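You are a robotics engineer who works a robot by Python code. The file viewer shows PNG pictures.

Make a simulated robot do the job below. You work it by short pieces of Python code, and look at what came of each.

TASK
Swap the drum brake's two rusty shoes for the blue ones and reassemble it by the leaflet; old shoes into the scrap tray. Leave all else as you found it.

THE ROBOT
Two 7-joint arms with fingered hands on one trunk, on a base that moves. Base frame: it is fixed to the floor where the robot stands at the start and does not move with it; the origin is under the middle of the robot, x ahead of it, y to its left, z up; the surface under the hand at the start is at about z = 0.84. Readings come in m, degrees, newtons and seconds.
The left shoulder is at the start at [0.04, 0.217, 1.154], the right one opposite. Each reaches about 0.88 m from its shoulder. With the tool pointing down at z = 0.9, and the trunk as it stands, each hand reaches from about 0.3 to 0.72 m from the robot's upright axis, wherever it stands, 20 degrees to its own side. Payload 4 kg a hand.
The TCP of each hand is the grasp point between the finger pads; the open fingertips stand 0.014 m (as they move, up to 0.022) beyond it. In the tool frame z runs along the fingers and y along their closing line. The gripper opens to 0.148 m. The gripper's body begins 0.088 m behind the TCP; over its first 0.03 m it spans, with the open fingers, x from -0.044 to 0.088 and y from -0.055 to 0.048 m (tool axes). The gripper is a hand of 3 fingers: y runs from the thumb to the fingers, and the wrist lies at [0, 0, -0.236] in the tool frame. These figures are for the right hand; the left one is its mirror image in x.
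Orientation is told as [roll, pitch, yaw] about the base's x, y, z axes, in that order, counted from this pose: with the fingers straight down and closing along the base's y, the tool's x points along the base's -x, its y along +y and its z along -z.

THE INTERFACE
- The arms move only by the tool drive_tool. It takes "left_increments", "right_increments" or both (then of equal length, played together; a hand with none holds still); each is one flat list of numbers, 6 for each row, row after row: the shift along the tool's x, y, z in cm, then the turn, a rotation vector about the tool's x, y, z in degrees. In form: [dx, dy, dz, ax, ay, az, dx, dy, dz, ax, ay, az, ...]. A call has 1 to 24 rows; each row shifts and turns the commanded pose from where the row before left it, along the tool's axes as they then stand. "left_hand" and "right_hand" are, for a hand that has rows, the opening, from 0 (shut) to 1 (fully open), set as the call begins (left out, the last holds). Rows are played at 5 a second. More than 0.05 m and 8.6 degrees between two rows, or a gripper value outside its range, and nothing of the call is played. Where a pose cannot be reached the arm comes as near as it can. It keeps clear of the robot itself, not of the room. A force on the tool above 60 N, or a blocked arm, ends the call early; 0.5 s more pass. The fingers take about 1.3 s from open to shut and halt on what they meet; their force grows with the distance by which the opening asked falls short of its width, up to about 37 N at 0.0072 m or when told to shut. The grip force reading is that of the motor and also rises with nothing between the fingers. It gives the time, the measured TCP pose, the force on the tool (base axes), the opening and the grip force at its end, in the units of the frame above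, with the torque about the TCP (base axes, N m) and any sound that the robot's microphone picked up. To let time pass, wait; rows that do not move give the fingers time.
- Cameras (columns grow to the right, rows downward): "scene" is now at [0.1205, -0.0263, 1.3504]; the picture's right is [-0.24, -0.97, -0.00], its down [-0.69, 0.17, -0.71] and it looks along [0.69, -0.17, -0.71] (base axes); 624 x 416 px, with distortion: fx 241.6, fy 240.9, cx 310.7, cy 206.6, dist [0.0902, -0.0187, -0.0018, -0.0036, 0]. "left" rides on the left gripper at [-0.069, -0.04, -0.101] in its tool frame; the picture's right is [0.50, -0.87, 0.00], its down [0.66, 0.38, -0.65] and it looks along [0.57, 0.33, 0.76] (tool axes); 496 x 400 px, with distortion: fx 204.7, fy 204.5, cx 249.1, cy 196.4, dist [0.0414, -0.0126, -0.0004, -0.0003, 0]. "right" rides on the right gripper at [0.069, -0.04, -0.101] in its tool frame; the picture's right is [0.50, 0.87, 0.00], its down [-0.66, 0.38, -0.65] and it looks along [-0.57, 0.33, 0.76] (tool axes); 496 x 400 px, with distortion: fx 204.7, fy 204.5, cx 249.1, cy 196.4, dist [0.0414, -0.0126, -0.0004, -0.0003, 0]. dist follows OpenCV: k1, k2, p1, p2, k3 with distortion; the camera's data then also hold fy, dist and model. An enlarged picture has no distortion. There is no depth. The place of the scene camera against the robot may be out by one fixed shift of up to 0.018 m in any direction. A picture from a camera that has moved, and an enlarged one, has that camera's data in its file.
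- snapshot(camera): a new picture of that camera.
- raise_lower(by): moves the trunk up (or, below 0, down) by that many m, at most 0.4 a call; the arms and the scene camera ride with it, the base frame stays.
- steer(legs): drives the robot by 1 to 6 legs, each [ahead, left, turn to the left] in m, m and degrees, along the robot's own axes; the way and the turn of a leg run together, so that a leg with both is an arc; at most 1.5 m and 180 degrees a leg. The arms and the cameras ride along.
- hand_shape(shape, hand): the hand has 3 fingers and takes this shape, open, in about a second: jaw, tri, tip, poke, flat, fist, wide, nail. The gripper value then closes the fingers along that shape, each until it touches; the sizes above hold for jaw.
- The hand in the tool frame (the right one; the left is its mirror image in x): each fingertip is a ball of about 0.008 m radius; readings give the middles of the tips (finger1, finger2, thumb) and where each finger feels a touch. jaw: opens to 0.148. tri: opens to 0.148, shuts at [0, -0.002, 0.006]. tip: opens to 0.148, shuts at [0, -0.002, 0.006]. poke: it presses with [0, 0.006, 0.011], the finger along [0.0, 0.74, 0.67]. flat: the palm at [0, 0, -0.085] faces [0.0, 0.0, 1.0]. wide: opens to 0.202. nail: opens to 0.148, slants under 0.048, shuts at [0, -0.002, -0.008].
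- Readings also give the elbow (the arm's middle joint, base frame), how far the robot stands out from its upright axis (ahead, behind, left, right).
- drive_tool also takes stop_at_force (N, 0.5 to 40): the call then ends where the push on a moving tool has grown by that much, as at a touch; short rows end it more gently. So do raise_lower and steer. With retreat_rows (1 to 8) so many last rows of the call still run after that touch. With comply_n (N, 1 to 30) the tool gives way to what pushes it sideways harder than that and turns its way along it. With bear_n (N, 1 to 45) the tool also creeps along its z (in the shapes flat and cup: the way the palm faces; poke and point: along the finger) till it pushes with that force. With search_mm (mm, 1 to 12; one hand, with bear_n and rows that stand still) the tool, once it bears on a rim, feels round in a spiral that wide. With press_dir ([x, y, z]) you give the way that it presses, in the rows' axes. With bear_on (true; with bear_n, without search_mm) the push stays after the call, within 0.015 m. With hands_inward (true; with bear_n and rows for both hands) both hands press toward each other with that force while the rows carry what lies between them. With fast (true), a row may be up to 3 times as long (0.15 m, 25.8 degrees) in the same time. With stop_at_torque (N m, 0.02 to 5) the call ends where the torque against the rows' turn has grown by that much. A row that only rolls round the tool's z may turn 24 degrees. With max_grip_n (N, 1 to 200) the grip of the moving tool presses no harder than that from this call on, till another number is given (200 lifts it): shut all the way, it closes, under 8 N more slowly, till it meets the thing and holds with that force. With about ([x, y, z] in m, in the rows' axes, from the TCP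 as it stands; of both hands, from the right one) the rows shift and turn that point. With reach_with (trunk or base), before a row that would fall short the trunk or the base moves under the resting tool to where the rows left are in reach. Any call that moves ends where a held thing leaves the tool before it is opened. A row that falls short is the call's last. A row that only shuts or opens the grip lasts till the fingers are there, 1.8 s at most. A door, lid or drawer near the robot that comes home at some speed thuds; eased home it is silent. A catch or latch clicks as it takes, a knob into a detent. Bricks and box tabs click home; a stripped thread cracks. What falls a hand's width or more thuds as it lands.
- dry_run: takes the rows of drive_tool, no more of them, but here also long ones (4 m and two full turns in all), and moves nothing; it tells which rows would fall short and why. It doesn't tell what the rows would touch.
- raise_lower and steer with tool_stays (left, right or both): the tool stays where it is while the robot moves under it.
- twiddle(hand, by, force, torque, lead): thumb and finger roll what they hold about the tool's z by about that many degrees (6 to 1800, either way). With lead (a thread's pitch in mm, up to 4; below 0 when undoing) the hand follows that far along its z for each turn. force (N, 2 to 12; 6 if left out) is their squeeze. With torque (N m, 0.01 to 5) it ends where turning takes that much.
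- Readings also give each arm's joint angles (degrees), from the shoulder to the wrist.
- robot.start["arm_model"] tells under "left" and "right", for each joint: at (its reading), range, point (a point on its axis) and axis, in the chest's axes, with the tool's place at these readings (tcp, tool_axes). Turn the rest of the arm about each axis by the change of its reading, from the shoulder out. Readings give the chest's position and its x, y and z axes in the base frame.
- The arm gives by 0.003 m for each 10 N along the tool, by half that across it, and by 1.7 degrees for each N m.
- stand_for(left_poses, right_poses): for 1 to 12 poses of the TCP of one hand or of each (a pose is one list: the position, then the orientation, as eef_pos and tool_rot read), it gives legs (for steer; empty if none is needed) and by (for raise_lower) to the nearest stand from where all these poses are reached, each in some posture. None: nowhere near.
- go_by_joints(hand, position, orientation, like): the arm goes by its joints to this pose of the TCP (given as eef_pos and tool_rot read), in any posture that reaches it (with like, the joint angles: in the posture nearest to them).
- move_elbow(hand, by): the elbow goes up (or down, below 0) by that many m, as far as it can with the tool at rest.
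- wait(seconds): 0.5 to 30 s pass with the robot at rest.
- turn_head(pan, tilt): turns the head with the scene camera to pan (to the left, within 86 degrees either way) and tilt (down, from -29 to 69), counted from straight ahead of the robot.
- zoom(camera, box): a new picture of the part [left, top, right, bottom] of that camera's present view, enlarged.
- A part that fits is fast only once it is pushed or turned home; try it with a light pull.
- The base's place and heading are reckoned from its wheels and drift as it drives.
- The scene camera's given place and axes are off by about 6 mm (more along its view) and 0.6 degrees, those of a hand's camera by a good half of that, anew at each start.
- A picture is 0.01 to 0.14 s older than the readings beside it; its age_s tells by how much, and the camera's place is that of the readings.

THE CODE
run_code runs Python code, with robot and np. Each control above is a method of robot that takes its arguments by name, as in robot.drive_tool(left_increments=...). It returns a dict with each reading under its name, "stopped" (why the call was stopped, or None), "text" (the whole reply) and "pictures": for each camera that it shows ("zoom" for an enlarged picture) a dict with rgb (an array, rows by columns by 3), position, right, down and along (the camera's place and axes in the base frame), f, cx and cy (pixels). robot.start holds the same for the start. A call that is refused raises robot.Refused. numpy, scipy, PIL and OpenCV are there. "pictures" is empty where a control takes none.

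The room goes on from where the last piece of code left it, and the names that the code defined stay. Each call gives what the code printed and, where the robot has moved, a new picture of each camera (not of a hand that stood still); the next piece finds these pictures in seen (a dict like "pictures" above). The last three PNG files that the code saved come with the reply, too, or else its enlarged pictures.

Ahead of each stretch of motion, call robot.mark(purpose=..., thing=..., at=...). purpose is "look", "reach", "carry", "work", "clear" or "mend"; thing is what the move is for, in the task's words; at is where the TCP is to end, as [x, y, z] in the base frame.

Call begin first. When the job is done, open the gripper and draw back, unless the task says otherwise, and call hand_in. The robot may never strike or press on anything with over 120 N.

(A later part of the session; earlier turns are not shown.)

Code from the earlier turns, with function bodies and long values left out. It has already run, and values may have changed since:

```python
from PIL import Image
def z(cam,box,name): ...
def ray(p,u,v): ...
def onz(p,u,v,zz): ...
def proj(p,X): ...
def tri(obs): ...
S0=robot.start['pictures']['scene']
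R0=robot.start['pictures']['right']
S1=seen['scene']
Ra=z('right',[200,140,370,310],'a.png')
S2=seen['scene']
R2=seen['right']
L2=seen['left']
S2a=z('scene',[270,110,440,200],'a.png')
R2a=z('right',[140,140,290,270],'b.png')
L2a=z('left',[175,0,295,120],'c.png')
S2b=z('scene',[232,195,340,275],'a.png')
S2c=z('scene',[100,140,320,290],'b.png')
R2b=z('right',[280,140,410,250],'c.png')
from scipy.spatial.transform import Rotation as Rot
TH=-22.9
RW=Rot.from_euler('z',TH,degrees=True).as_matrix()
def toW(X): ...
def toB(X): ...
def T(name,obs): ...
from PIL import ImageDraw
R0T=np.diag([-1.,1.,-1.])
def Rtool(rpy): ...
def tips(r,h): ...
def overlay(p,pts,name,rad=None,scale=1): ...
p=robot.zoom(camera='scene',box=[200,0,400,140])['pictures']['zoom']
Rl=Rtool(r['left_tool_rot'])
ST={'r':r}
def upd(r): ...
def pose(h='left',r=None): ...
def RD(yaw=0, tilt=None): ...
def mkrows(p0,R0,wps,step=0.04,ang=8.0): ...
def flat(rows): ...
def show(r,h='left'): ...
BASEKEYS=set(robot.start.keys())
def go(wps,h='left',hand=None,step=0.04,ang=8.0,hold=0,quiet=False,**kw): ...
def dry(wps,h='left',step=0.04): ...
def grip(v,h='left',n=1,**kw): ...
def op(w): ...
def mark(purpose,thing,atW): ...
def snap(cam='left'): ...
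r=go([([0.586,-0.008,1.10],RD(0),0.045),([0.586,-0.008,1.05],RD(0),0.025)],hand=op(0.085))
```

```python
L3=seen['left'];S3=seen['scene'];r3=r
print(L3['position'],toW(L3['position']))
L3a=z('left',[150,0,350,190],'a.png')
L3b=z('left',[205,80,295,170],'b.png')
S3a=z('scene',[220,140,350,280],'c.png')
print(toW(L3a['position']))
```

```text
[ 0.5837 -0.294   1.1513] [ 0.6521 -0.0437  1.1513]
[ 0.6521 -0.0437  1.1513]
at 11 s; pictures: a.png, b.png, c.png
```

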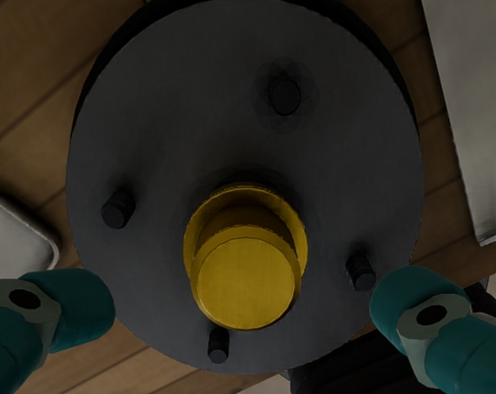

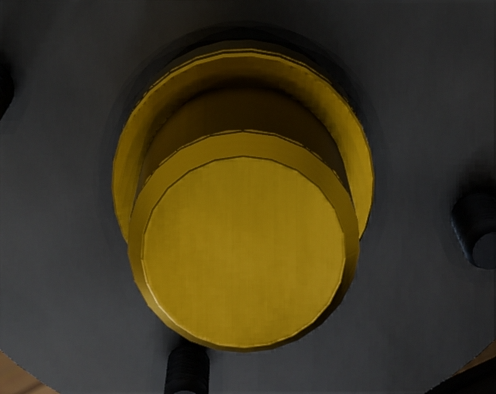

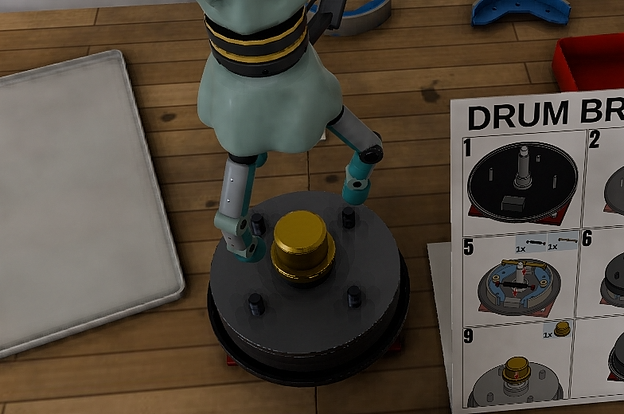

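```python
s=robot.snapshot(camera='left'); print(s.keys()); print(s['text'])
from scipy.optimize import least_squares
OBS=[] # (name, cam, pic, u, v, stand)
def add(name,*obs):
    for cam,p,u,v,st in obs: OBS.append((name,cam,p,u,v,st))
add('captop',('s',S2b,287,118,1),('l',L2a,222,243,1),('r',R2b,339,240,1),('l',L3b,244.5,252,1),('s',S3a,300,230,1),('s',S0,357.5,175.5,0),('r',Ra,235,220,0))
add('studFL',('s',S2b,208,238,1),('l',L2a,209,331,1),('r',R2b,400,196,1),('l',L3a,217,355,1))
add('studFR',('s',S2b,381,225,1),('l',L2a,321,261,1),('r',R2b,326,153,1),('l',L3a,364,280,1))
add('studBL',('s',S2b,211,97,1),('l',L2a,126,203,1),('l',L3a,114,217,1))
add('studBR',('s',S2b,370,86,1),('l',L2a,247,112,1),('l',L3a,286,97,1))
add('bossBR',('s',S2c,506,95,1),('r',R2b,65,314,1))
add('bossFR',('s',S2c,503,120,1),('r',R2b,95,292,1))
add('bossBL',('s',S2c,432,100,1),('r',R2b,132,342,1))
add('bossFL',('s',S2c,436,124,1),('r',R2b,153,319,1))
add('leafTL',('s',S2a,230,276,1),('r',R2b,242,330,1),('s',S0,429,127,0),('s',S1,298,132,0),('r',Ra,83,299,0),('l',L2a,436,20,1))
add('leafTR',('s',S2,515,162,1),('r',R2,148,146,1))
add('leafBL',('s',S2,333,279,1),('l',L2a,459,262,1),('l',L3,361,118,1),('s',S0,402,260,0),('s',S1,316,253,0),('r',R0,290,116,0))
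add('binBL',('s',S2a,366,198,1),('r',R2a,246,221,1))
add('binBR',('s',S2a,566,183,1),('r',R2a,58,157,1))
add('tableBR',('s',S2a,538,121,1),('r',R2a,7,210,1))
add('shoe1L',('s',S2a,35,149,1),('r',R2a,420,349,1))
OBS=[o for o in OBS if not (o[0]=='leafTL' and o[1]=='l')]
CAL={'s':np.zeros(6),'l':np.zeros(6),'r':np.zeros(6)}
def cor(p,cam,c=None,st=None):
    c=CAL[cam] if c is None else c
    M=np.stack([p['right'],p['down'],p['along']],1)
    q=dict(p); q['position']=np.array(p['position'])+M@c[:3]
    M2=M@Rot.from_rotvec(c[3:]).as_matrix()
    if st is not None:
        Rz=Rot.from_euler('z',st[2]).as_matrix(); q['position']=Rz@q['position']+[st[0],st[1],0]; M2=Rz@M2
    q['right'],q['down'],q['along']=M2.T
    return q
names=sorted(set(o[0] for o in OBS))
X0=np.array([tri([(o[2],o[3],o[4]) for o in OBS if o[0]==n])[0] for n in names])
def res(x):
    C={'s':x[0:6],'l':x[6:12],'r':x[12:18]}; st=x[18:21]; X=x[21:].reshape(-1,3); out=[]
    for n,cam,p,u,v,s_ in OBS:
        q=cor(p,cam,C[cam],st if s_==0 else None)
        sig=np.hypot(1.2,p['f']*0.0015)
        out+=list((proj(q,X[names.index(n)])[0]-[u,v])/sig)
    out+=list(C['s'][:3]/0.010)+list(C['s'][3:]/np.radians(0.45))
    for k in 'lr': out+=list(C[k][:3]/0.002)+list(C[k][3:]/np.radians(0.25))
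    out+=list(st/[0.004,0.004,0.005])
    return np.array(out)
f=least_squares(res,np.r_[np.zeros(21),X0.ravel()],loss='soft_l1')
x=f.x
for i,k in enumerate('slr'): print(k,x[6*i:6*i+3]*1000,np.degrees(x[6*i+3:6*i+6])); CAL[k]=x[6*i:6*i+6]
print(x[18:21])
for n,X in zip(names,x[21:].reshape(-1,3)): print(n,toW(X))
print(np.round(f.fun[:2*len(OBS)],1))
```

```text
dict_keys(['stopped', 'text', 'taken', 'pictures'])
taken
s [-6.5714 -0.5631 -1.1538] [-0.9054 -0.0477 -0.1663]
l [ 0.7797  0.1675 -1.2066] [0.3833 0.1877 0.186 ]
r [ 0.6486 -0.4249  1.0576] [-0.1745 -0.0689 -0.0958]
[-0.0022  0.0033  0.0014]
binBL [ 0.9315 -0.3357  0.8792]
binBR [ 0.9415 -0.5522  0.8781]
bossBL [0.8817 0.0856 0.8453]
bossBR [ 0.8821 -0.0145  0.8451]
bossFL [0.8376 0.0785 0.845 ]
bossFR [ 0.8351 -0.0097  0.8461]
captop [ 0.5861 -0.0083  0.9872]
leafBL [ 0.4688 -0.135   0.8405]
leafTL [ 0.6181 -0.1346  1.1035]
leafTR [ 0.6208 -0.5557  1.1011]
shoe1L [1.065  0.0069 0.8637]
studBL [0.6277 0.0346 0.9528]
studBR [ 0.6286 -0.05    0.9519]
studFL [0.5433 0.0343 0.9511]
studFR [ 0.5438 -0.0507  0.9501]
tableBR [ 1.1007 -0.5914  0.8387]
[-0.1  0.7 -0.1  0.2 -0.1  0.9  0.1 -0.3  0.1 -0.1  0.2 -0.2  0.7  0.2  0.4 -0.2 -0.4  1.1 -0.4 -0.2  0.  -0.1 -0.5  0.   0.1 -0.8  0.1 -0.2  0.1
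  0.3  0.4  0.2  0.3 -0.  -0.4  0.1 -0.2  0.1 -0.1 -0.6  0.1  0.3 -0.  -0.   0.  -0.   0.   0.1 -0.   0.1 -0.1 -0.3  0.1 -0.3 -0.1 -0.3  0.1 -0.3
 -0.2 -0.5  0.2  0.1  0.4 -0.9 -0.2  0.3  0.1 -0.5 -0.1 -0.5  0.1 -0.3 -0.2  0.3  0.8 -0.3 -0.5  1.  -0.6 -1.7  0.1  1.  -1.   0.   0.1  1.3 -0.2
  1.2  0.   0.3 -0.1  0.2 -0.  -0.2  0.  -0.2 -0.  -0.1  0.  -0.1]
at 11 s; pictures: none, as the robot has not moved
```

```python
def onzW(p,cam,u,v,zz): return toW(onz(cor(p,cam),u,v,zz))
def projW(p,cam,X): return proj(cor(p,cam),np.atleast_2d(X)@RW.T)
def triW(*obs):
    X,e=tri([(cor(p,c),u,v) for c,p,u,v in obs]); return toW(X),np.round(np.array(e)*1000,1)
def circ(obs,c=None,z0=0.95,r0=0.02,fixz=None,fixr=None):
    # obs: list of (cam,pic,[(u,v),...])
    def f(x):
        cc=x[2:4] if c is None else c; zz=x[0] if fixz is None else fixz; rr=x[1] if fixr is None else fixr
        return np.array([np.linalg.norm(onzW(p,cam,u,v,zz)[:2]-cc)-rr for cam,p,pts in obs for u,v in pts]+list((x-x0)*1e-4))
    cam,p,pts=obs[0]
    x0=np.r_[z0,r0,np.mean([onzW(p,cam,u,v,z0 if fixz is None else fixz)[:2] for u,v in pts],0)]
    s=least_squares(f,x0)
    return dict(z=round(s.x[0] if fixz is None else fixz,4),r=round(s.x[1] if fixr is None else fixr,4),c=s.x[2:4] if c is None else c,rms=round(1000*np.sqrt(np.mean(s.fun[:-4]**2)),2))
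def ovW(p,cam,name,pts=(),circles=(),lines=(),scale=1):
    im=Image.fromarray(p['rgb']).resize((p['rgb'].shape[1]*scale,p['rgb'].shape[0]*scale),Image.BICUBIC); d=ImageDraw.Draw(im)
    f=lambda X:(projW(p,cam,X)+0.5)*scale-0.5
    for X in pts:
        u,v=f(X)[0]; d.ellipse([u-2,v-2,u+2,v+2],outline=(255,0,0))
    for (cx,cy,zz,rr) in circles:
        t=np.linspace(0,2*np.pi,60); uv=f(np.stack([cx+rr*np.cos(t),cy+rr*np.sin(t),zz+0*t],1))
        for u,v in uv: d.point([u,v],fill=(0,255,0))
    for ln in lines:
        d.line([tuple(a) for a in f(np.array(ln))],fill=(255,0,255))
    im.save(name)
AX=np.array([0.586,-0.008])
print('cap top',circ([('l',L3b,[(143,255),(346,255),(245,157),(243,348)])],c=AX))
print('cap cyl top',circ([('l',L3b,[(128,245),(360,245),(245,130)])],c=AX))
print('flange',circ([('l',L3b,[(112,185),(375,185),(245,50)])],c=AX))
print('drum',circ([('l',L3a,[(67,165),(424,175),(245,375),(150,350),(340,350)]),('s',S2b,[(130,190),(461,185),(298,51),(297,335)])]))
print('plate',circ([('s',S2b,[(125,235),(478,220),(300,393)])],c=AX,z0=0.87,r0=0.09))
```

```text
cap top {'z': np.float64(0.9901), 'r': np.float64(0.0192), 'c': array([ 0.586, -0.008]), 'rms': np.float64(0.1)}
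cap cyl top {'z': np.float64(0.9858), 'r': np.float64(0.0224), 'c': array([ 0.586, -0.008]), 'rms': np.float64(0.07)}
flange {'z': np.float64(0.9572), 'r': np.float64(0.0284), 'c': array([ 0.586, -0.008]), 'rms': np.float64(0.12)}
drum {'z': np.float64(0.93), 'r': np.float64(0.0875), 'c': array([ 0.585 , -0.0076]), 'rms': np.float64(0.74)}
plate {'z': np.float64(0.8836), 'r': np.float64(0.099), 'c': array([ 0.586, -0.008]), 'rms': np.float64(0.85)}
at 11 s; pictures: none, as the robot has not moved
```

```python
r=go([([0.586,-0.008,0.979],RD(0),0.025)],hand=op(0.066),hold=1)
def camtcp(p,h='left'):
    M=np.stack([p['right'],p['down'],p['along']],1)
    return toW(p['position'])
p=snap(); print(toW(p['position'])-np.array([0.069,-0.04,0.101]))
print(r['left_fingertips'])
```

```text
left t 12.0 W [ 0.587  -0.0096  0.9765] rpy [ 0.1 -0.2 -0.2] F [ 0.5 -0.4 -0.4] M [ 0.04  0.01 -0.02] w 0.0642 g 0.1 stop None
    {"left joints allow a turn about the tool's z of": [140.0, -230.0]}
[ 0.5864 -0.0092  0.9757]
[[-0.0348, 0.0199, 0.0062], [0.0349, 0.02, 0.0053], [0.0003, -0.0413, 0.0058]]
at 12 s; pictures: scene, left
```

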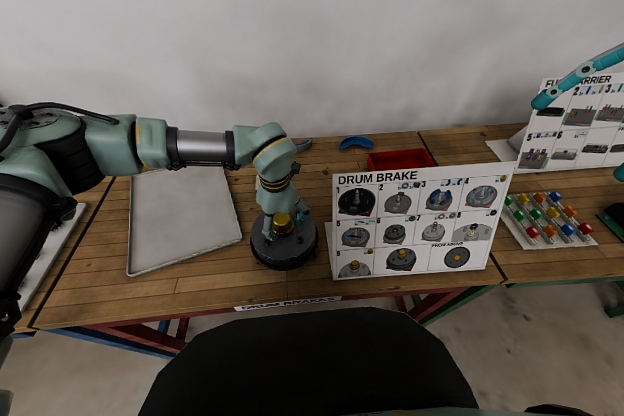

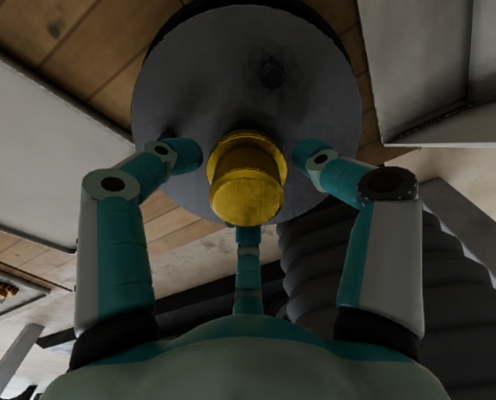

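```python
L4=seen['left']; L4a=z('left',[170,100,330,250],'a.png')
ovW(L4a,'l','a.png',circles=[(*AX,0.9901,0.0192),(*AX,0.9858,0.0224),(*AX,0.9572,0.0284)],scale=2)
r=grip(0,n=2,max_grip_n=200)
print(r['left_fingertips']); print(r['text'])
def tipsW(r=None,h='left'):
    r=r or ST['r']; return tips(r,h)@RW
def circum(P):
    A=2*(P[1:,:2]-P[0,:2]); b=(P[1:,:2]**2).sum(1)-(P[0,:2]**2).sum(); c=np.linalg.solve(A,b); return c,np.linalg.norm(P[0,:2]-c)
print(tipsW(),circum(tipsW()))
```

```text
left t 13.6 W [ 0.5868 -0.0097  0.9755] rpy [ 0.1 -0.3 -0.3] F [-0.7 -1.1  0.3] M [-0.   -0.1  -0.05] w 0.0388 g 37.4 stop None
    {'left_mean force': [-0.32, -0.55, 0.05], 'left_touch': [[-0.0206, 0.0119, 0.0062], [0.018, 0.0104, 0.005], [-0.0007, -0.0221, 0.0057]], 'right_mean force': [-0.07, -0.05, -0.07], "left joints allow a turn about the tool's z of": [140.0, -230.0]}
[[-0.024, 0.0155, 0.0056], [0.0223, 0.0114, 0.0052], [-0.0006, -0.0257, 0.0066]]
t: 13.6
left_eef_pos: [0.5368, -0.2373, 0.9755]
left_tool_rot: [0.1, -0.3, -23.2]
left_ft_force: [-1.1, -0.7, 0.3]
left_mean force: [-0.32, -0.55, 0.05]
left_moment: [-0.04, -0.09, -0.05]
left_width: 0.0388
left_gripper_force: 37.4
left_shape: jaw
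left_fingertips: [[-0.024, 0.0155, 0.0056], [0.0223, 0.0114, 0.0052], [-0.0006, -0.0257, 0.0066]]
left_touch: [[-0.0206, 0.0119, 0.0062], [0.018, 0.0104, 0.005], [-0.0007, -0.0221, 0.0057]]
left_joint angles: [85.3, 18.3, -102.1, 98.1, -124.4, 92.1, -36.7]
left_elbow: [0.5691, 0.0374, 1.2797]
right_eef_pos: [0.2631, -0.6067, 1.2981]
right_tool_rot: [0.1, 0.0, -22.9]
right_ft_force: [0.1, -0.9, 0.0]
right_mean force: [-0.07, -0.05, -0.07]
right_moment: [0.01, -0.01, 0.02]
right_width: 0.1479
right_gripper_force: 0.1
right_shape: jaw
right_fingertips: [[0.0703, 0.0405, 0.0058], [-0.0711, 0.0411, 0.0062], [0.0004, -0.0821, 0.0059]]
right_joint angles: [-10.0, 122.4, 25.5, 108.6, -91.8, 111.1, 83.2]
right_elbow: [-0.0174, -0.6092, 1.5135]
left joints allow a turn about the tool's z of: [140.0, -230.0]
trunk travel left (down, up): [-0.485, 0.02]
robot x, y, heading: [0.085, -0.0945, -22.8]
stands out: [0.565, 0.276, 0.365, 0.601]
chest position: [0.0903, -0.095, 1.3133]
chest axes: [[0.9222, -0.3868, -0.004], [0.3868, 0.9222, 0.0019], [0.003, -0.0033, 1.0]]
head pan, tilt: [-5.1, 51.9]
[[ 0.6109  0.0057  0.9701]
 [ 0.5646  0.0018  0.9702]
 [ 0.5873 -0.0354  0.9689]] (array([ 0.5888, -0.0089]), np.float64(0.02650041107734482))
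at 14 s; pictures: scene, left, a.png
```

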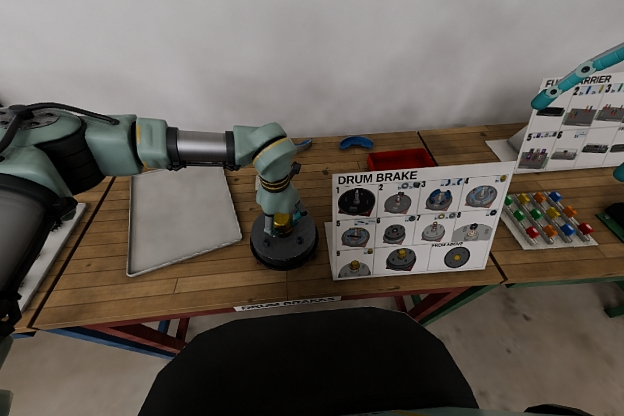

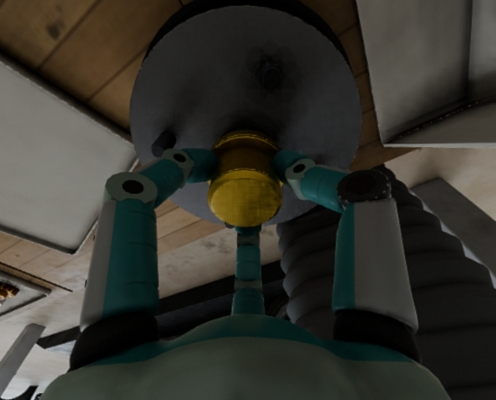

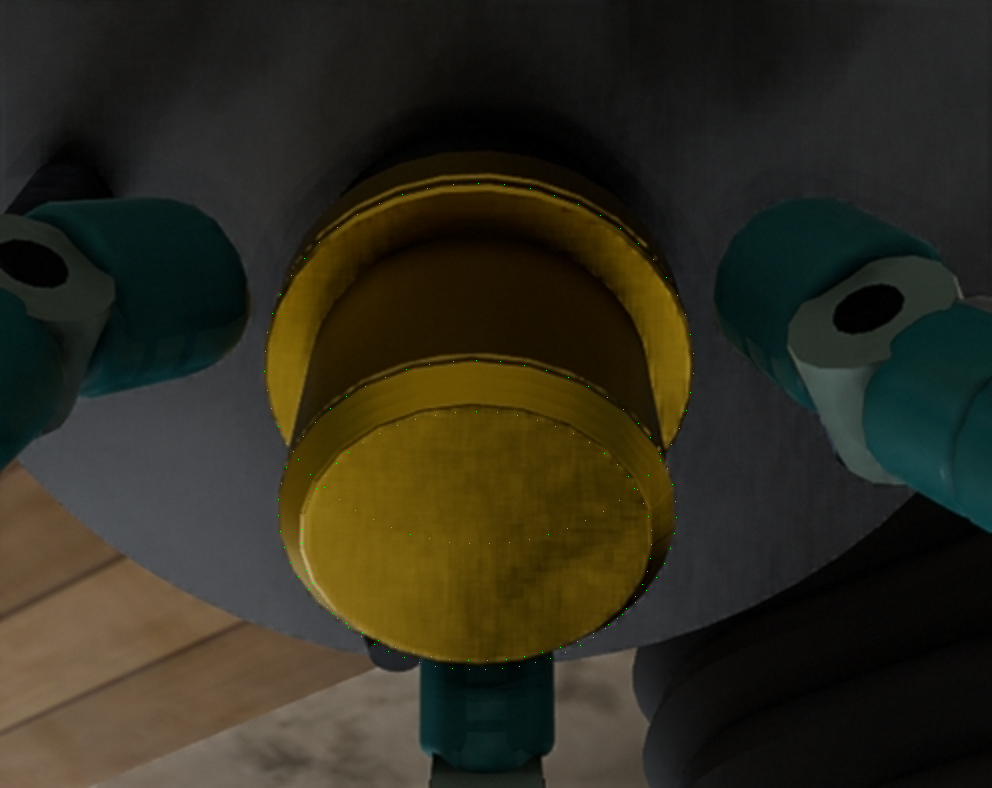

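```python
p0,Rr=pose()
CAPGRIP=dict(p=p0.copy(),tips=r['left_fingertips'])
mark('work','dust cap',[p0[0],p0[1],1.04])
r=go([(p0+[0,0,0.016],None,0.004),(p0+[0,0,0.065],None,0.018)])
print(r['left_fingertips'],r.get('left_touch'))
```

```text
left t 15.5 W [ 0.5891 -0.0106  1.0429] rpy [ 0.  -0.3 -0.3] F [ 0.4 -0.2 -0.4] M [-0.01  0.02  0.01] w 0.0391 g 37.3 stop None
    {'left_touch': [[-0.0224, 0.0132, 0.0057], [0.0183, 0.0112, 0.0061], [-0.0006, -0.0224, 0.0057]], "left joints allow a turn about the tool's z of": [140.0, -240.0], 'heard': 'pop'}
[[-0.0246, 0.0157, 0.005], [0.0207, 0.0131, 0.0055], [0.0002, -0.0263, 0.0056]] [[-0.0224, 0.0132, 0.0057], [0.0183, 0.0112, 0.0061], [-0.0006, -0.0224, 0.0057]]
at 15 s; pictures: scene, left
```

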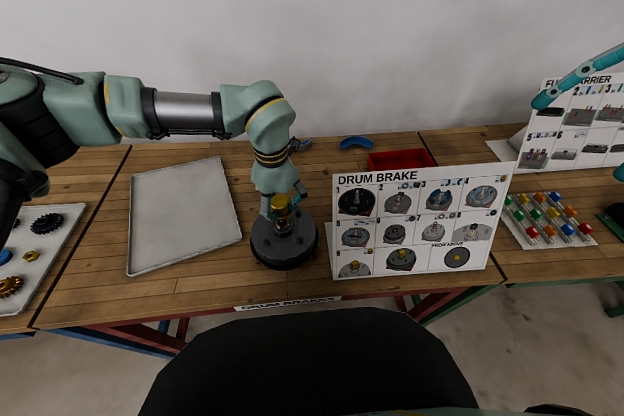

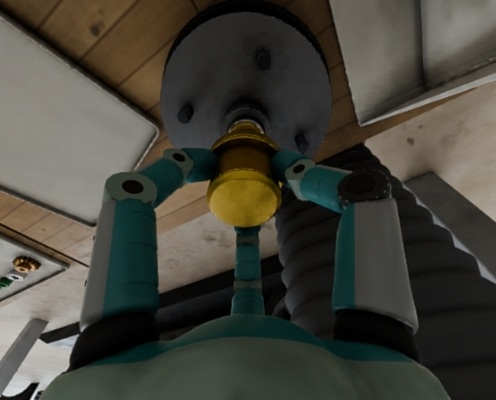

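```python
S5=seen['scene'];L5=seen['left']
S5a=z('scene',[252,190,312,250],'a.png')
L5a=z('left',[195,85,295,235],'b.png')
for n,(u,v) in dict(FL=(92,366),BL=(99,101),BR=(326,47),FR=(386,272)).items(): print(n,onzW(S2c,'s',u,v,0.85))
print(triW(('s',S2c,384,272),('l',L2a,66,267),('l',L3,161,128),('l',L5,159,131)))
```

```text
FL [0.5308 0.4105 0.85  ]
BL [0.9118 0.5299 0.85  ]
BR [0.9951 0.2411 0.85  ]
FR [0.6153 0.1236 0.85  ]
(array([0.6144, 0.1247, 0.8522]), array([0.5, 1.8, 5.2, 3.8]))
at 15 s; pictures: a.png, b.png
```

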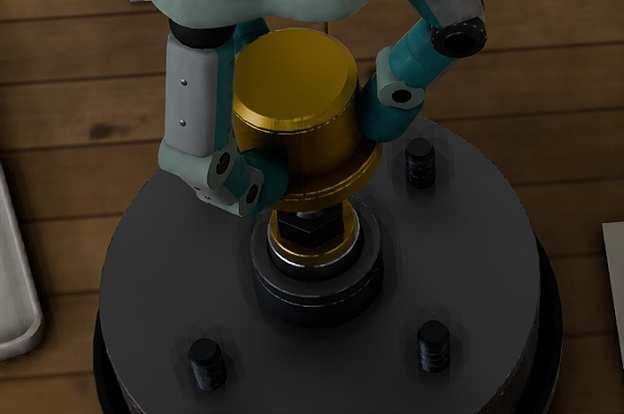

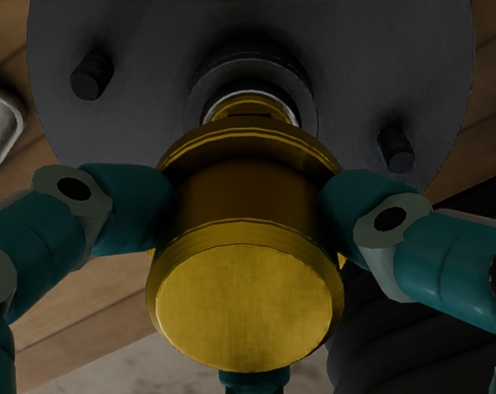

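```python
R5=snap('right')
R5a=z('right',[290,0,496,170],'a.png')
L5b=z('left',[240,110,496,400],'b.png')
def onplane(p,cam,u,v,axis,val):
    o,d=ray(cor(p,cam),u,v); o=toW(o);d=toW(d); return o+d*(val-o[axis])/d[axis]
for u,v in [(335,62),(360,72),(400,82),(450,93),(495,103)]:
    print([onplane(R5,'r',u,v,1,val) for val in (-0.054,-0.15)])
print(dry([([0.88,0.035,0.87],RD(0))]))
for P in [[[0.88,0.035,0.865],[0.588,-0.009,0.88],[0.588,-0.009,1.06],[0.72,0.33,0.89]],[[1.04,-0.06,0.87]],[[1.04,-0.31,0.87]],[[0.86,-0.44,0.90]]]:
    ps=[list(toB(q))+[0,0,-22.9] for q in P]
    s=robot.stand_for(left_poses=ps); print(s['text'])
```

```text
[array([ 0.3496, -0.054 ,  0.2205]), array([ 0.3628, -0.15  ,  0.4761])]
[array([ 0.3407, -0.054 ,  0.4991]), array([ 0.3558, -0.15  ,  0.6942])]
[array([ 0.3209, -0.054 ,  0.738 ]), array([ 0.3403, -0.15  ,  0.8812])]
[array([ 0.3043, -0.054 ,  0.9062]), array([ 0.3273, -0.15  ,  1.0128])]
[array([ 0.2946, -0.054 ,  1.0025]), array([ 0.3197, -0.15  ,  1.0882])]
left hand would fall short: row 1 (row 1: the arm is stretched; short by 0.13 m and 0.0 degrees; no clear posture reaches the last pose from here; it does with the base 0.2 m ahead and 0.0 to the left; with reach_with the robot looks for a place from which the rows are in reach)
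left fingertips at the last pose, as now bent (base frame): [[0.852, -0.304, 0.864], [0.809, -0.288, 0.864], [0.813, -0.332, 0.864]]
legs: [[0.15, 0.0, 0.0], [0.0, 0.0, -30.0]]
by: -0.4
legs: [[0.15, 0.0, 0.0], [0.0, 0.0, -90.0]]
by: -0.4
legs: [[0.15, -0.15, 0.0], [0.0, 0.0, -90.0]]
by: -0.4
legs: [[0.075, -0.225, 0.0], [0.0, 0.0, -60.0]]
by: -0.2
at 15 s; pictures: scene, a.png, b.png
```

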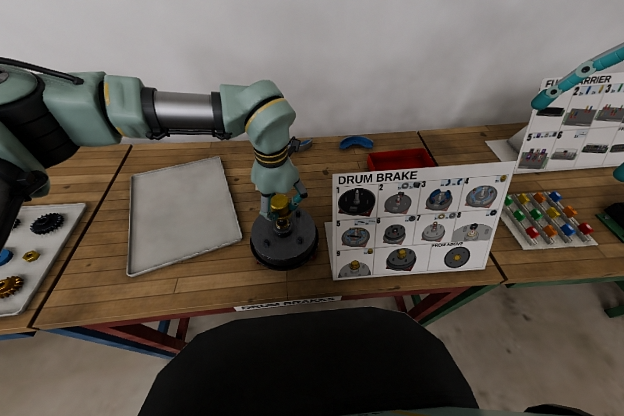

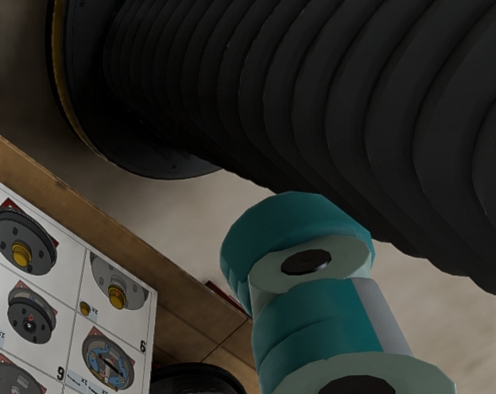

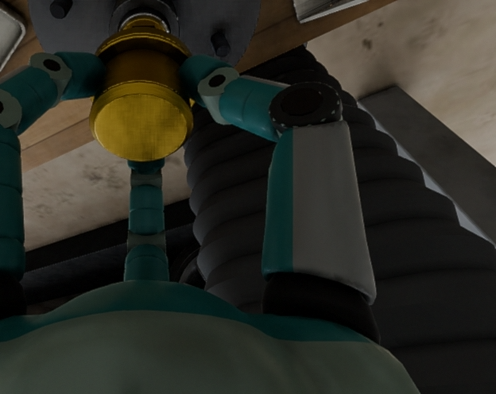

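```python
def bez(p0,c1,c2,p1,n):
    t=np.linspace(0,1,n+1)[1:,None]; p0,c1,c2,p1=map(np.array,(p0,c1,c2,p1))
    return (1-t)**3*p0+3*(1-t)**2*t*c1+3*(1-t)*t**2*c2+t**3*p1
def smooth(pts,Rend=None,step=0.04,h='left',rad=0.04,Rs=None,ang=7.5):
    # rounded polyline from the present pose through pts, evenly sampled, eased at the end
    p,R=pose(h); P=[p]+[np.array(q,float) for q in pts]; D=[P[0]]
    for i in range(1,len(P)-1):
        a,b,c=P[i-1],P[i],P[i+1]; la,lc=np.linalg.norm(a-b),np.linalg.norm(c-b)
        ra=min(rad,la*(0.9 if i==1 else 0.5)); rc=min(rad,lc*(0.9 if i==len(P)-2 else 0.5))
        s=b+(a-b)/la*ra; e=b+(c-b)/lc*rc
        for t in np.linspace(0,1,9): D.append((1-t)**2*s+2*t*(1-t)*b+t*t*e)
    D.append(P[-1]); D=np.array(D); s=np.r_[0,np.cumsum(np.linalg.norm(np.diff(D,axis=0),axis=1))]
    Rend=R if Rend is None else Rend
    rv=Rot.from_matrix(R.T@Rend).as_rotvec(); A=np.degrees(np.linalg.norm(rv))
    lo,hi=Rs or (0,1)
    n=max(2,int(np.ceil(s[-1]/step))+1,int(np.ceil(A/ang/(hi-lo)))+1)
    w=np.ones(n); w[0]=0.55; w[-1]=0.45; f=np.cumsum(w)/w.sum()
    out=[]
    for fi in f:
        q=np.array([np.interp(fi*s[-1],s,D[:,k]) for k in range(3)])
        g=np.clip((fi-lo)/(hi-lo),0,1)
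        out.append((q,R@Rot.from_rotvec(rv*g).as_matrix(),0.049))
    return out
CAPXY=[0.60,0.372]
mark('carry','dust cap',CAPXY+[0.867])
r=go(smooth([[0.595,0.25,1.03],CAPXY+[0.96],CAPXY+[0.885]],RD(0),rad=0.08),ang=8.5)
r=go([(CAPXY+[0.855],RD(0),0.003)],stop_at_force=3)
print(r['left_fingertips'])
```

```text
left t 19.4 W [0.5969 0.3731 0.8862] rpy [0.5 0.3 0.3] F [ 0.1 -0.4 -0.3] M [0.01 0.02 0.  ] w 0.0391 g 37.4 stop None
    {'left_touch': [[-0.0214, 0.0123, 0.0062], [0.0165, 0.0107, 0.0056], [-0.0004, -0.022, 0.0048]], "left joints allow a turn about the tool's z of": [90.0, -280.0]}
left t 21.5 W [0.5999 0.3719 0.8693] rpy [0.  0.  0.3] F [-0.1  0.2  1.4] M [ 0.01 -0.03 -0.02] w 0.039 g 37.0 stop stopped in row 8 (left hand): the force on the tool changed by as much as was asked; the commanded pose now lies on the row's line, as far along as the tool got
    {'left_touch': [[-0.022, 0.0121, 0.0066], [0.0168, 0.0106, 0.0051], [-0.0007, -0.0216, 0.0056]], "left joints allow a turn about the tool's z of": [90.0, -280.0], 'stopped in row 8 (left hand)': "the force on the tool changed by as much as was asked; the commanded pose now lies on the row's line, as far along as the tool got"}
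[[-0.0246, 0.0157, 0.005], [0.0207, 0.0131, 0.0055], [0.0002, -0.0263, 0.0056]]
at 22 s; pictures: scene, left
```

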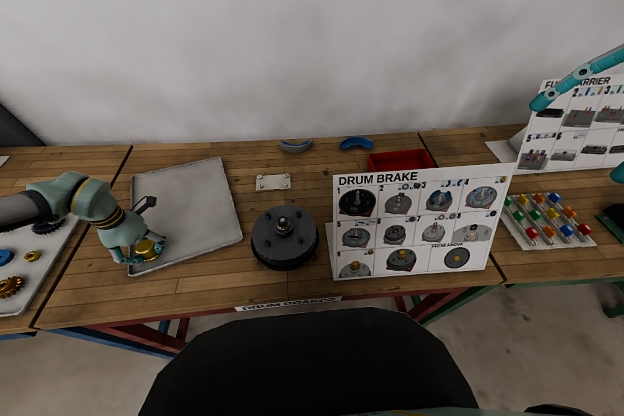

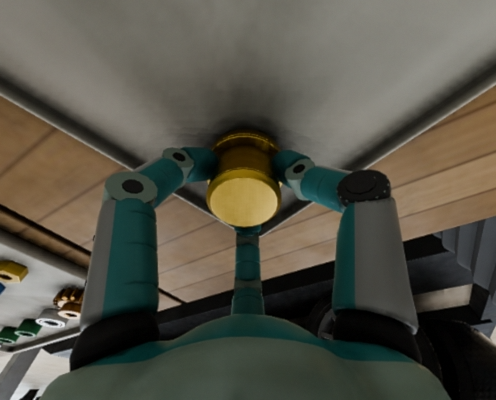

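```python
CAPSET=pose()[0].copy()
S6a=z('scene',[263,203,303,243],'a.png')
R6a=z('right',[350,185,386,221],'b.png')
im=Image.open('a.png'); im.point(lambda v:min(255,int(255*(v/255)**0.6))).save('a.png')
im=Image.open('b.png'); im.point(lambda v:min(255,int(255*(v/255)**0.6))).save('b.png')
print(S6a['f'],S6a['rgb'].shape)
```

```text
2495.2 (414, 624, 3)
at 22 s; pictures: a.png, b.png
```

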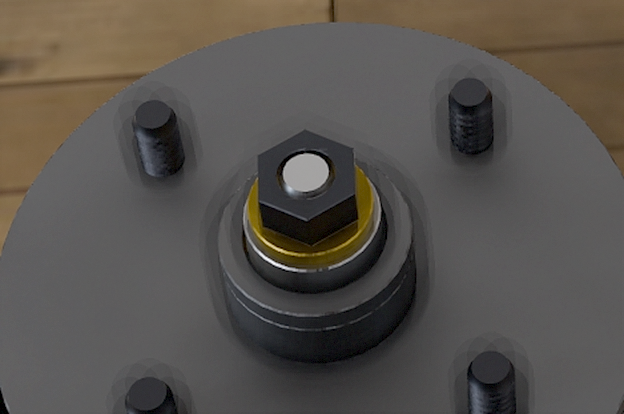

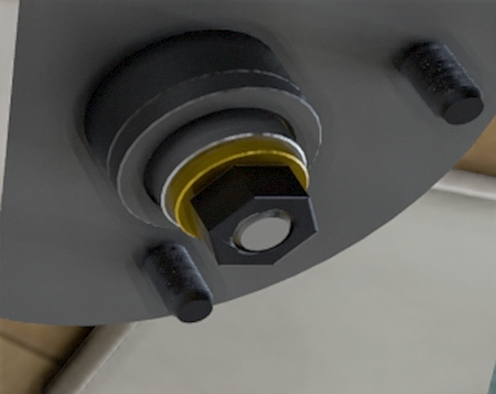

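```python
add('captop',('l',L4a,237.5,266.0,1))
add('spindle',('s',S6a,306,172,1),('r',R6a,264,232,1))
add('studFL',('s',S6a,149,392,1),('r',R6a,463,108,1))
add('studBL',('s',S6a,154,114,1),('r',R6a,195,309,1)) if False else None
add('studBL',('s',S6a,154,114,1))
add('studBR',('s',S6a,470,92,1),('r',R6a,195,309,1))
add('studFR',('s',S6a,490,366,1))
add('studBL',('l',L5a,87,88,1)); add('studFR',('l',L5a,401,162,1))
add('trayFR',('s',S2c,384,272,1),('l',L2a,66,267,1))
PRI=[('captop',0,0.5883,0.0008),('captop',1,-0.0092,0.0008),('tableBR',2,0.84,0.004)]
def bundle():
    global names
    names=sorted(set(o[0] for o in OBS))
    X0=np.array([tri([(cor(o[2],o[1]),o[3],o[4]) for o in OBS if o[0]==n])[0] for n in names])
    def res(x):
        C={'s':x[0:6],'l':x[6:12],'r':x[12:18]}; st=x[18:21]; X=x[21:].reshape(-1,3); out=[]
        for n,cam,p,u,v,s_ in OBS:
            q=cor(p,cam,C[cam],st if s_==0 else None); Xi=X[names.index(n)]
            sig=np.hypot(1.2,p['f']*np.hypot(0.0012,0.0006/np.linalg.norm(X0[names.index(n)]-p['position'])))
            out+=list((proj(q,Xi)[0]-[u,v])/sig)
        out+=list(C['s'][:3]/0.010)+list(C['s'][3:]/np.radians(0.45))
        for k in 'lr': out+=list(C[k][:3]/0.002)+list(C[k][3:]/np.radians(0.25))
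        out+=list(st/[0.004,0.004,0.005])
        for n,i,val,sg in PRI: out.append((toW(X[names.index(n)])[i]-val)/sg)
        return np.array(out)
    f=least_squares(res,np.r_[CAL['s'],CAL['l'],CAL['r'],np.zeros(3),X0.ravel()],loss='soft_l1'); x=f.x
    for i,k in enumerate('slr'): print(k,x[6*i:6*i+3]*1000,np.degrees(x[6*i+3:6*i+6])); CAL[k]=x[6*i:6*i+6]
    for n,X in zip(names,x[21:].reshape(-1,3)): print(n,toW(X))
    e=f.fun[:2*len(OBS)].reshape(-1,2)
    print([(o[0],o[1],np.round(ee,1)) for o,ee in zip(OBS,e) if np.abs(ee).max()>1.5])
    return {n:toW(X) for n,X in zip(names,x[21:].reshape(-1,3))}
PT=bundle()
c=PT['spindle'][:2]
hexs=[(305,129),(354,149),(356,196),(308,221),(259,202),(257,155)]
h=circ([('s',S6a,hexs)],c=c,z0=0.975,r0=0.014);print('nut top',h)
for u,v in hexs:
    d=onzW(S6a,'s',u,v,h['z'])[:2]-c; print(np.degrees(np.arctan2(d[1],d[0])),end=' ')
print()
print('nut bot',circ([('s',S6a,[(311,246),(262,226),(358,220)])],c=c,z0=0.965,r0=0.014))
print('washer top',circ([('s',S6a,[(247,206),(374,200),(312,254)])],c=c,z0=0.965,r0=0.016))
print('bearing top',circ([('s',S6a,[(243,217),(382,210),(314,272)])],c=c,z0=0.96,r0=0.018))
print('hub top',circ([('s',S6a,[(218,239),(412,230),(317,318)])],c=c,z0=0.95,r0=0.025))
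print('bearing low',circ([('s',S6a,[(316,293)])],c=c,z0=0.95,fixr=0.0175))
print('washer low',circ([('s',S6a,[(314,266)])],c=c,z0=0.95,fixr=0.016))
print('hub bot',circ([('s',S6a,[(320,362)])],c=c,z0=0.93,fixr=0.0255))
```

```text
s [-7.4341 -1.8127  0.9588] [-0.8298  0.0801 -0.1157]
l [ 0.6949 -0.4977 -1.8511] [0.4652 0.1537 0.1711]
r [-0.1761 -0.1282  0.7334] [-0.2212 -0.1847 -0.1251]
binBL [ 0.9339 -0.3372  0.8798]
binBR [ 0.944  -0.5542  0.8783]
bossBL [0.8837 0.0838 0.846 ]
bossBR [ 0.8842 -0.0162  0.8457]
bossFL [0.8397 0.0768 0.8456]
bossFR [ 0.8372 -0.0112  0.8466]
captop [ 0.5881 -0.0091  0.9879]
leafBL [ 0.4708 -0.1354  0.841 ]
leafTL [ 0.6199 -0.1352  1.1037]
leafTR [ 0.6229 -0.5572  1.1004]
shoe1L [1.0667 0.0049 0.8648]
spindle [ 0.5891 -0.0086  0.9823]
studBL [0.6293 0.0334 0.9544]
studBR [ 0.6298 -0.0504  0.9573]
studFL [0.5456 0.0333 0.9526]
studFR [ 0.5457 -0.0515  0.9514]
tableBR [ 1.1027 -0.5935  0.8397]
trayFR [0.6178 0.1241 0.8511]
[('captop', 'r', array([0.1, 1.5])), ('leafBL', 's', array([-0.4, -1.5])), ('studBR', 'r', array([-56.2, -28.7]))]
nut top {'z': np.float64(0.9803), 'r': np.float64(0.0141), 'c': array([ 0.5891, -0.0086]), 'rms': np.float64(0.17)}
0.3603849616077583 -60.817074763357695 -121.35177678972371 -179.0366464424076 121.52820475667522 60.341161501188296 
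nut bot {'z': np.float64(0.9692), 'r': np.float64(0.0142), 'c': array([ 0.5891, -0.0086]), 'rms': np.float64(0.05)}
washer top {'z': np.float64(0.9685), 'r': np.float64(0.0162), 'c': array([ 0.5891, -0.0086]), 'rms': np.float64(0.05)}
bearing top {'z': np.float64(0.9626), 'r': np.float64(0.0178), 'c': array([ 0.5891, -0.0086]), 'rms': np.float64(0.04)}
hub top {'z': np.float64(0.9525), 'r': np.float64(0.0252), 'c': array([ 0.5891, -0.0086]), 'rms': np.float64(0.14)}
bearing low {'z': np.float64(0.9519), 'r': 0.0175, 'c': array([ 0.5891, -0.0086]), 'rms': np.float64(0.0)}
washer low {'z': np.float64(0.9625), 'r': 0.016, 'c': array([ 0.5891, -0.0086]), 'rms': np.float64(0.0)}
hub bot {'z': np.float64(0.9305), 'r': 0.0255, 'c': array([ 0.5891, -0.0086]), 'rms': np.float64(0.0)}
at 22 s; pictures: none, as the robot has not moved
```

```python
OBS=[o for o in OBS if not (o[0]=='studBR' and o[2] is R6a)]
add('studBL',('r',R6a,195,309,1))
PT=bundle()
AX=np.array([0.5885,-0.009])
mark('clear','dust cap',CAPXY+[0.93])
r=grip(op(0.066))
mark('reach','spindle nut',[*AX,0.983])
r=go(smooth([CAPXY+[0.96],[0.59,0.15,1.03],[*AX,1.03]],RD(0),rad=0.06),ang=8.5)
r=upd(robot.hand_shape(shape='tip',hand='left')); show(r); print(r['left_fingertips'])
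```

```text
s [-6.7182 -1.9925  0.4279] [-0.8957  0.0389 -0.1123]
l [ 0.7033 -0.6729 -3.545 ] [0.3832 0.1461 0.2453]
r [ 0.1529 -0.1452  1.3452] [-0.197  -0.1342 -0.1409]
binBL [ 0.932  -0.3367  0.8805]
binBR [ 0.9418 -0.553   0.8793]
bossBL [0.8822 0.0837 0.8464]
bossBR [ 0.8826 -0.0162  0.8461]
bossFL [0.8383 0.0767 0.8459]
bossFR [ 0.8358 -0.0113  0.8471]
captop [ 0.588  -0.0091  0.9876]
leafBL [ 0.4706 -0.1358  0.8415]
leafTL [ 0.6191 -0.1355  1.1039]
leafTR [ 0.6217 -0.5562  1.1013]
shoe1L [1.0648 0.0049 0.8652]
spindle [ 0.5883 -0.0088  0.9825]
studBL [0.6298 0.0336 0.9533]
studBR [ 0.6304 -0.0511  0.9525]
studFL [0.5452 0.0334 0.9523]
studFR [ 0.5454 -0.0518  0.951 ]
tableBR [ 1.1006 -0.5922  0.8402]
trayFR [0.6181 0.1246 0.8492]
[('captop', 'r', array([-0.4,  1.6])), ('leafBL', 's', array([-0.4, -1.6]))]
left t 22.7 W [0.5992 0.372  0.8697] rpy [-0.1  0.   0.3] F [ 0.3  0.2 -0.6] M [ 0.01  0.   -0.05] w 0.0658 g 0.1 stop None
    {'left_mean force': [0.1, 0.1, 0.21], 'right_mean force': [0.01, -0.12, 0.29], "left joints allow a turn about the tool's z of": [90.0, -280.0]}
left t 26.6 W [ 0.5875 -0.0067  1.0307] rpy [ 0.2 -0.1 -0.1] F [ 0.9  1.2 -0.1] M [-0.01 -0.04 -0.02] w 0.0656 g 0.0 stop None
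    {"left joints allow a turn about the tool's z of": [140.0, -240.0]}
left t 27.5 W [ 0.5875 -0.0067  1.0306] rpy [ 0.2  0.  -0.1] F [0.6 0.1 0. ] M [-0.01 -0.   -0.01] w 0.1401 g 0.0 stop None
[[-0.0702, 0.0406, 0.0067], [0.0693, 0.0408, 0.0056], [0.0, -0.0811, 0.0059]]
at 28 s; pictures: scene, left
```

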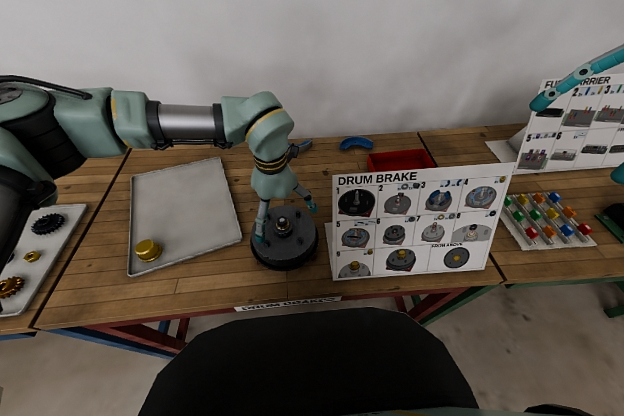

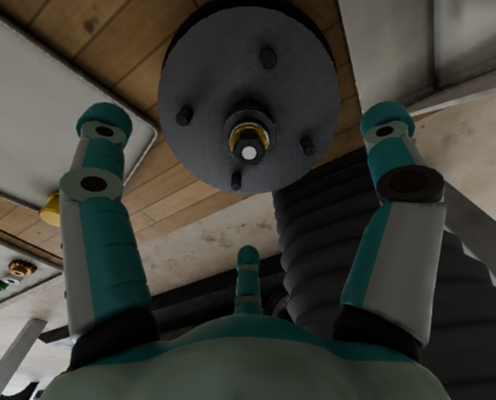

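```python
def zg(cam,box,name,g=0.6):
    p=robot.zoom(camera=cam,box=box)['pictures']['zoom']
    Image.fromarray((255*(p['rgb']/255.)**g).astype(np.uint8)).save(name); return p
L7a=zg('left',[210,105,290,180],'a.png')
r=go([([*AX,0.995],RD(0),0.012),([*AX,0.9835],RD(0),0.006)],hand=op(0.042),hold=2)
print(r['left_fingertips'])
L8a=zg('left',[190,115,310,225],'b.png')
```

```text
left t 29.6 W [ 0.5883 -0.0096  0.981 ] rpy [-0.4  0.1 -0.2] F [ 0.   0.2 -0.1] M [-0.04 -0.01 -0.01] w 0.0448 g 12.9 stop None
    {'left_mean force': [0.05, -0.1, 0.11], 'right_mean force': [-0.02, 0.25, 0.08], "left joints allow a turn about the tool's z of": [140.0, -230.0]}
[[-0.0206, 0.0118, 0.0053], [0.0208, 0.012, 0.0054], [0.0002, -0.0319, 0.0048]]
at 30 s; pictures: scene, left, a.png, b.png
```

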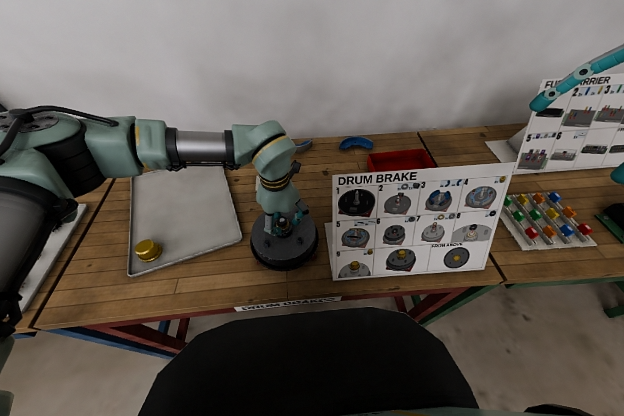

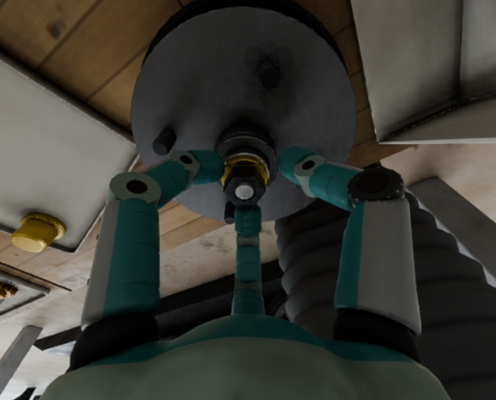

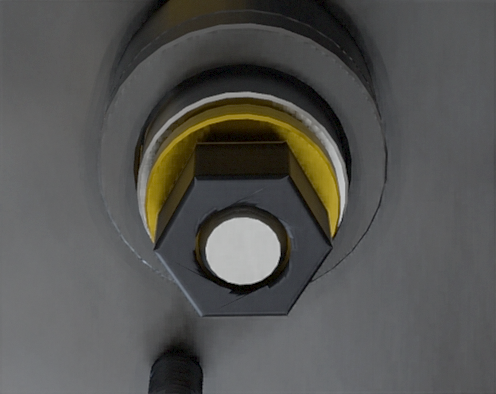

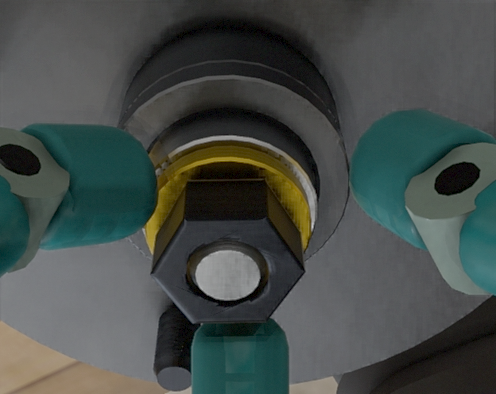

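```python
print(onzW(L7a,'l',243,249,0.9825),onzW(L8a,'l',227,273,0.9825),triW(('l',L7a,243,249),('l',L8a,227,273)))
for P in (L7a,L8a): print(toW(P['position'])-np.array([0.069,-0.04,0.101]))
print(circ([('l',L7a,[(196,176),(290,175),(332,247),(288,315),(201,316),(155,249)])],z0=0.98,fixr=0.0141))
print(circ([('l',L8a,[(183,219),(268,220),(305,270),(269,322),(186,323),(150,272)])],z0=0.98,fixr=0.0141))
print(r['text'])
```

```text
[ 0.588  -0.0083  0.9825] [ 0.5895 -0.009   0.9825] (array([ 0.5851, -0.0065,  0.9763]), array([0.2, 0.2]))
[ 0.5874 -0.007   1.0294]
[ 0.5882 -0.0102  0.9809]
{'z': np.float64(0.9788), 'r': 0.0141, 'c': array([ 0.5862, -0.0074]), 'rms': np.float64(0.11)}
{'z': np.float64(0.9806), 'r': 0.0141, 'c': array([ 0.5879, -0.0079]), 'rms': np.float64(0.15)}
t: 29.6
left_eef_pos: [0.5382, -0.2378, 0.981]
left_tool_rot: [-0.4, 0.1, -23.1]
left_ft_force: [0.1, 0.2, -0.1]
left_mean force: [0.05, -0.1, 0.11]
left_moment: [-0.04, 0.01, -0.01]
left_width: 0.0448
left_gripper_force: 12.9
left_shape: tip
left_fingertips: [[-0.0206, 0.0118, 0.0053], [0.0208, 0.012, 0.0054], [0.0002, -0.0319, 0.0048]]
left_joint angles: [84.5, 18.5, -100.4, 98.0, -125.1, 93.6, -37.8]
left_elbow: [0.5668, 0.0375, 1.2784]
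right_eef_pos: [0.2635, -0.6061, 1.2966]
right_tool_rot: [0.1, -0.1, -22.9]
right_ft_force: [0.0, 0.3, -0.4]
right_mean force: [-0.02, 0.25, 0.08]
right_moment: [0.0, -0.01, 0.04]
right_width: 0.1479
right_gripper_force: 0.1
right_shape: jaw
right_fingertips: [[0.0703, 0.0405, 0.0058], [-0.0711, 0.0411, 0.0062], [0.0004, -0.0821, 0.0059]]
right_joint angles: [-10.1, 122.1, 25.4, 109.0, -92.0, 110.8, 83.6]
right_elbow: [-0.0167, -0.6126, 1.5147]
left joints allow a turn about the tool's z of: [140.0, -230.0]
trunk travel left (down, up): [-0.487, 0.018]
robot x, y, heading: [0.085, -0.0945, -22.8]
stands out: [0.566, 0.276, 0.366, 0.602]
chest position: [0.0899, -0.0951, 1.3167]
chest axes: [[0.9222, -0.3867, -0.0039], [0.3867, 0.9222, 0.0015], [0.003, -0.0029, 1.0]]
head pan, tilt: [-5.1, 51.9]
at 30 s; pictures: none, as the robot has not moved
```

```python
mark('work','spindle nut',[*AX,0.993])
r=upd(robot.twiddle(hand='left',by=-360,force=8,lead=-2.0)); show(r); print(r['left_fingertips'])
L9a=zg('left',[190,115,310,225],'a.png')
S9a=zg('scene',[263,203,303,243],'b.png')
R9a=zg('right',[350,185,386,221],'c.png')
```

```text
left t 66.5 W [ 0.5918 -0.0057  0.9858] rpy [-0.2 -0.2  0.4] F [0.1 0.4 0.1] M [ 0.02 -0.03 -0.01] w 0.0314 g 0.1 stop None
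    {'left_mean force': [0.12, 0.44, -0.1], 'right_mean force': [0.11, -0.03, 0.01], 'fingers rolled': -360.0, 'strokes': 4}
[[-0.021, 0.0125, 0.0058], [0.0211, 0.0119, 0.0057], [-0.0001, -0.0237, 0.006]]
at 67 s; pictures: scene, left, a.png, b.png, c.png
```

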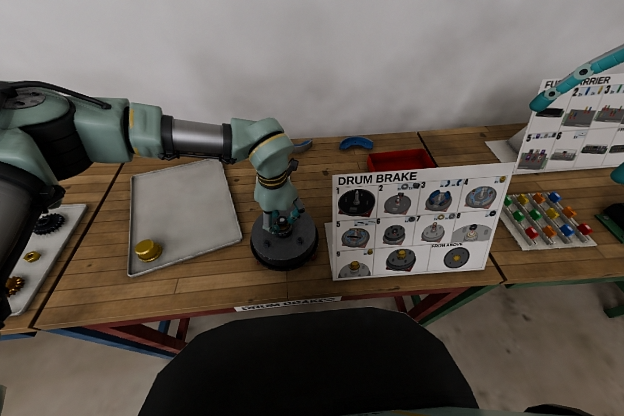

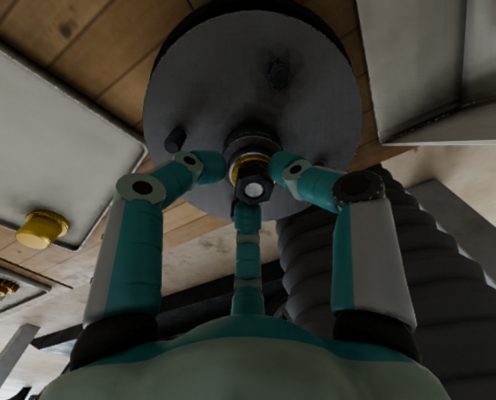

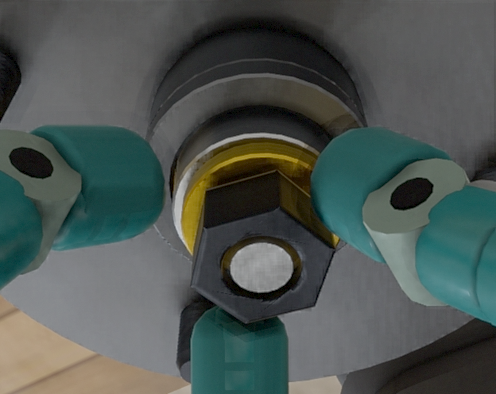

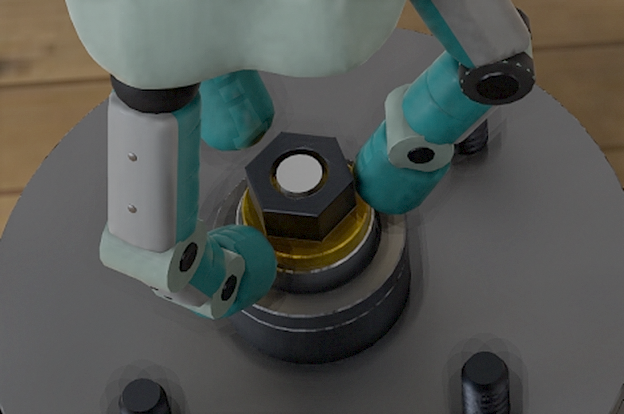

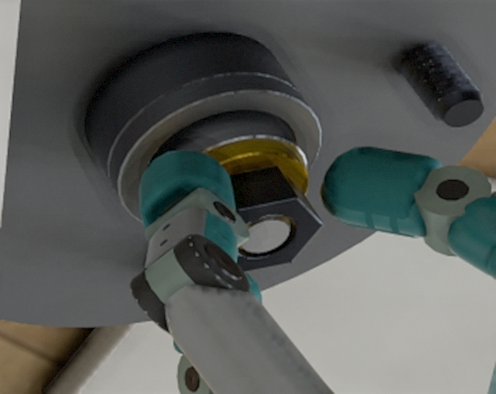

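```python
h=circ([('l',L9a,[(205,226),(277,208),(335,246),(315,303),(248,321),(192,287)])],z0=0.98,fixr=0.0141); print(h)
print(toW(L9a['position'])-np.array([0.069,-0.04,0.101]))
for u,v in [(205,226),(277,208),(335,246),(315,303),(248,321),(192,287)]:
    d=onzW(L9a,'l',u,v,h['z'])[:2]-h['c']; print(round(np.degrees(np.arctan2(d[1],d[0])),1),end=' ')
print(onzW(L9a,'l',262,267,0.9825))
print(r['left_joint angles'])
try: print(robot.dry_run(left_increments=[0,0,-0.01,0,0,-24]*2)['text'])
except Exception as e: print(e)
```

```text
{'z': np.float64(0.9782), 'r': 0.0141, 'c': array([ 0.5849, -0.0083]), 'rms': np.float64(0.24)}
[ 0.591  -0.0058  0.985 ]
17.6 -40.4 -99.4 -159.7 139.9 79.8 [ 0.588  -0.01    0.9825]
[89.9, 17.9, -107.6, 97.9, -117.9, 85.8, -34.1]
every row is in reach
left fingertips at the last pose, as now bent (base frame): [[0.555, -0.216, 0.98], [0.518, -0.234, 0.98], [0.552, -0.257, 0.98]]
at 67 s; pictures: scene
```

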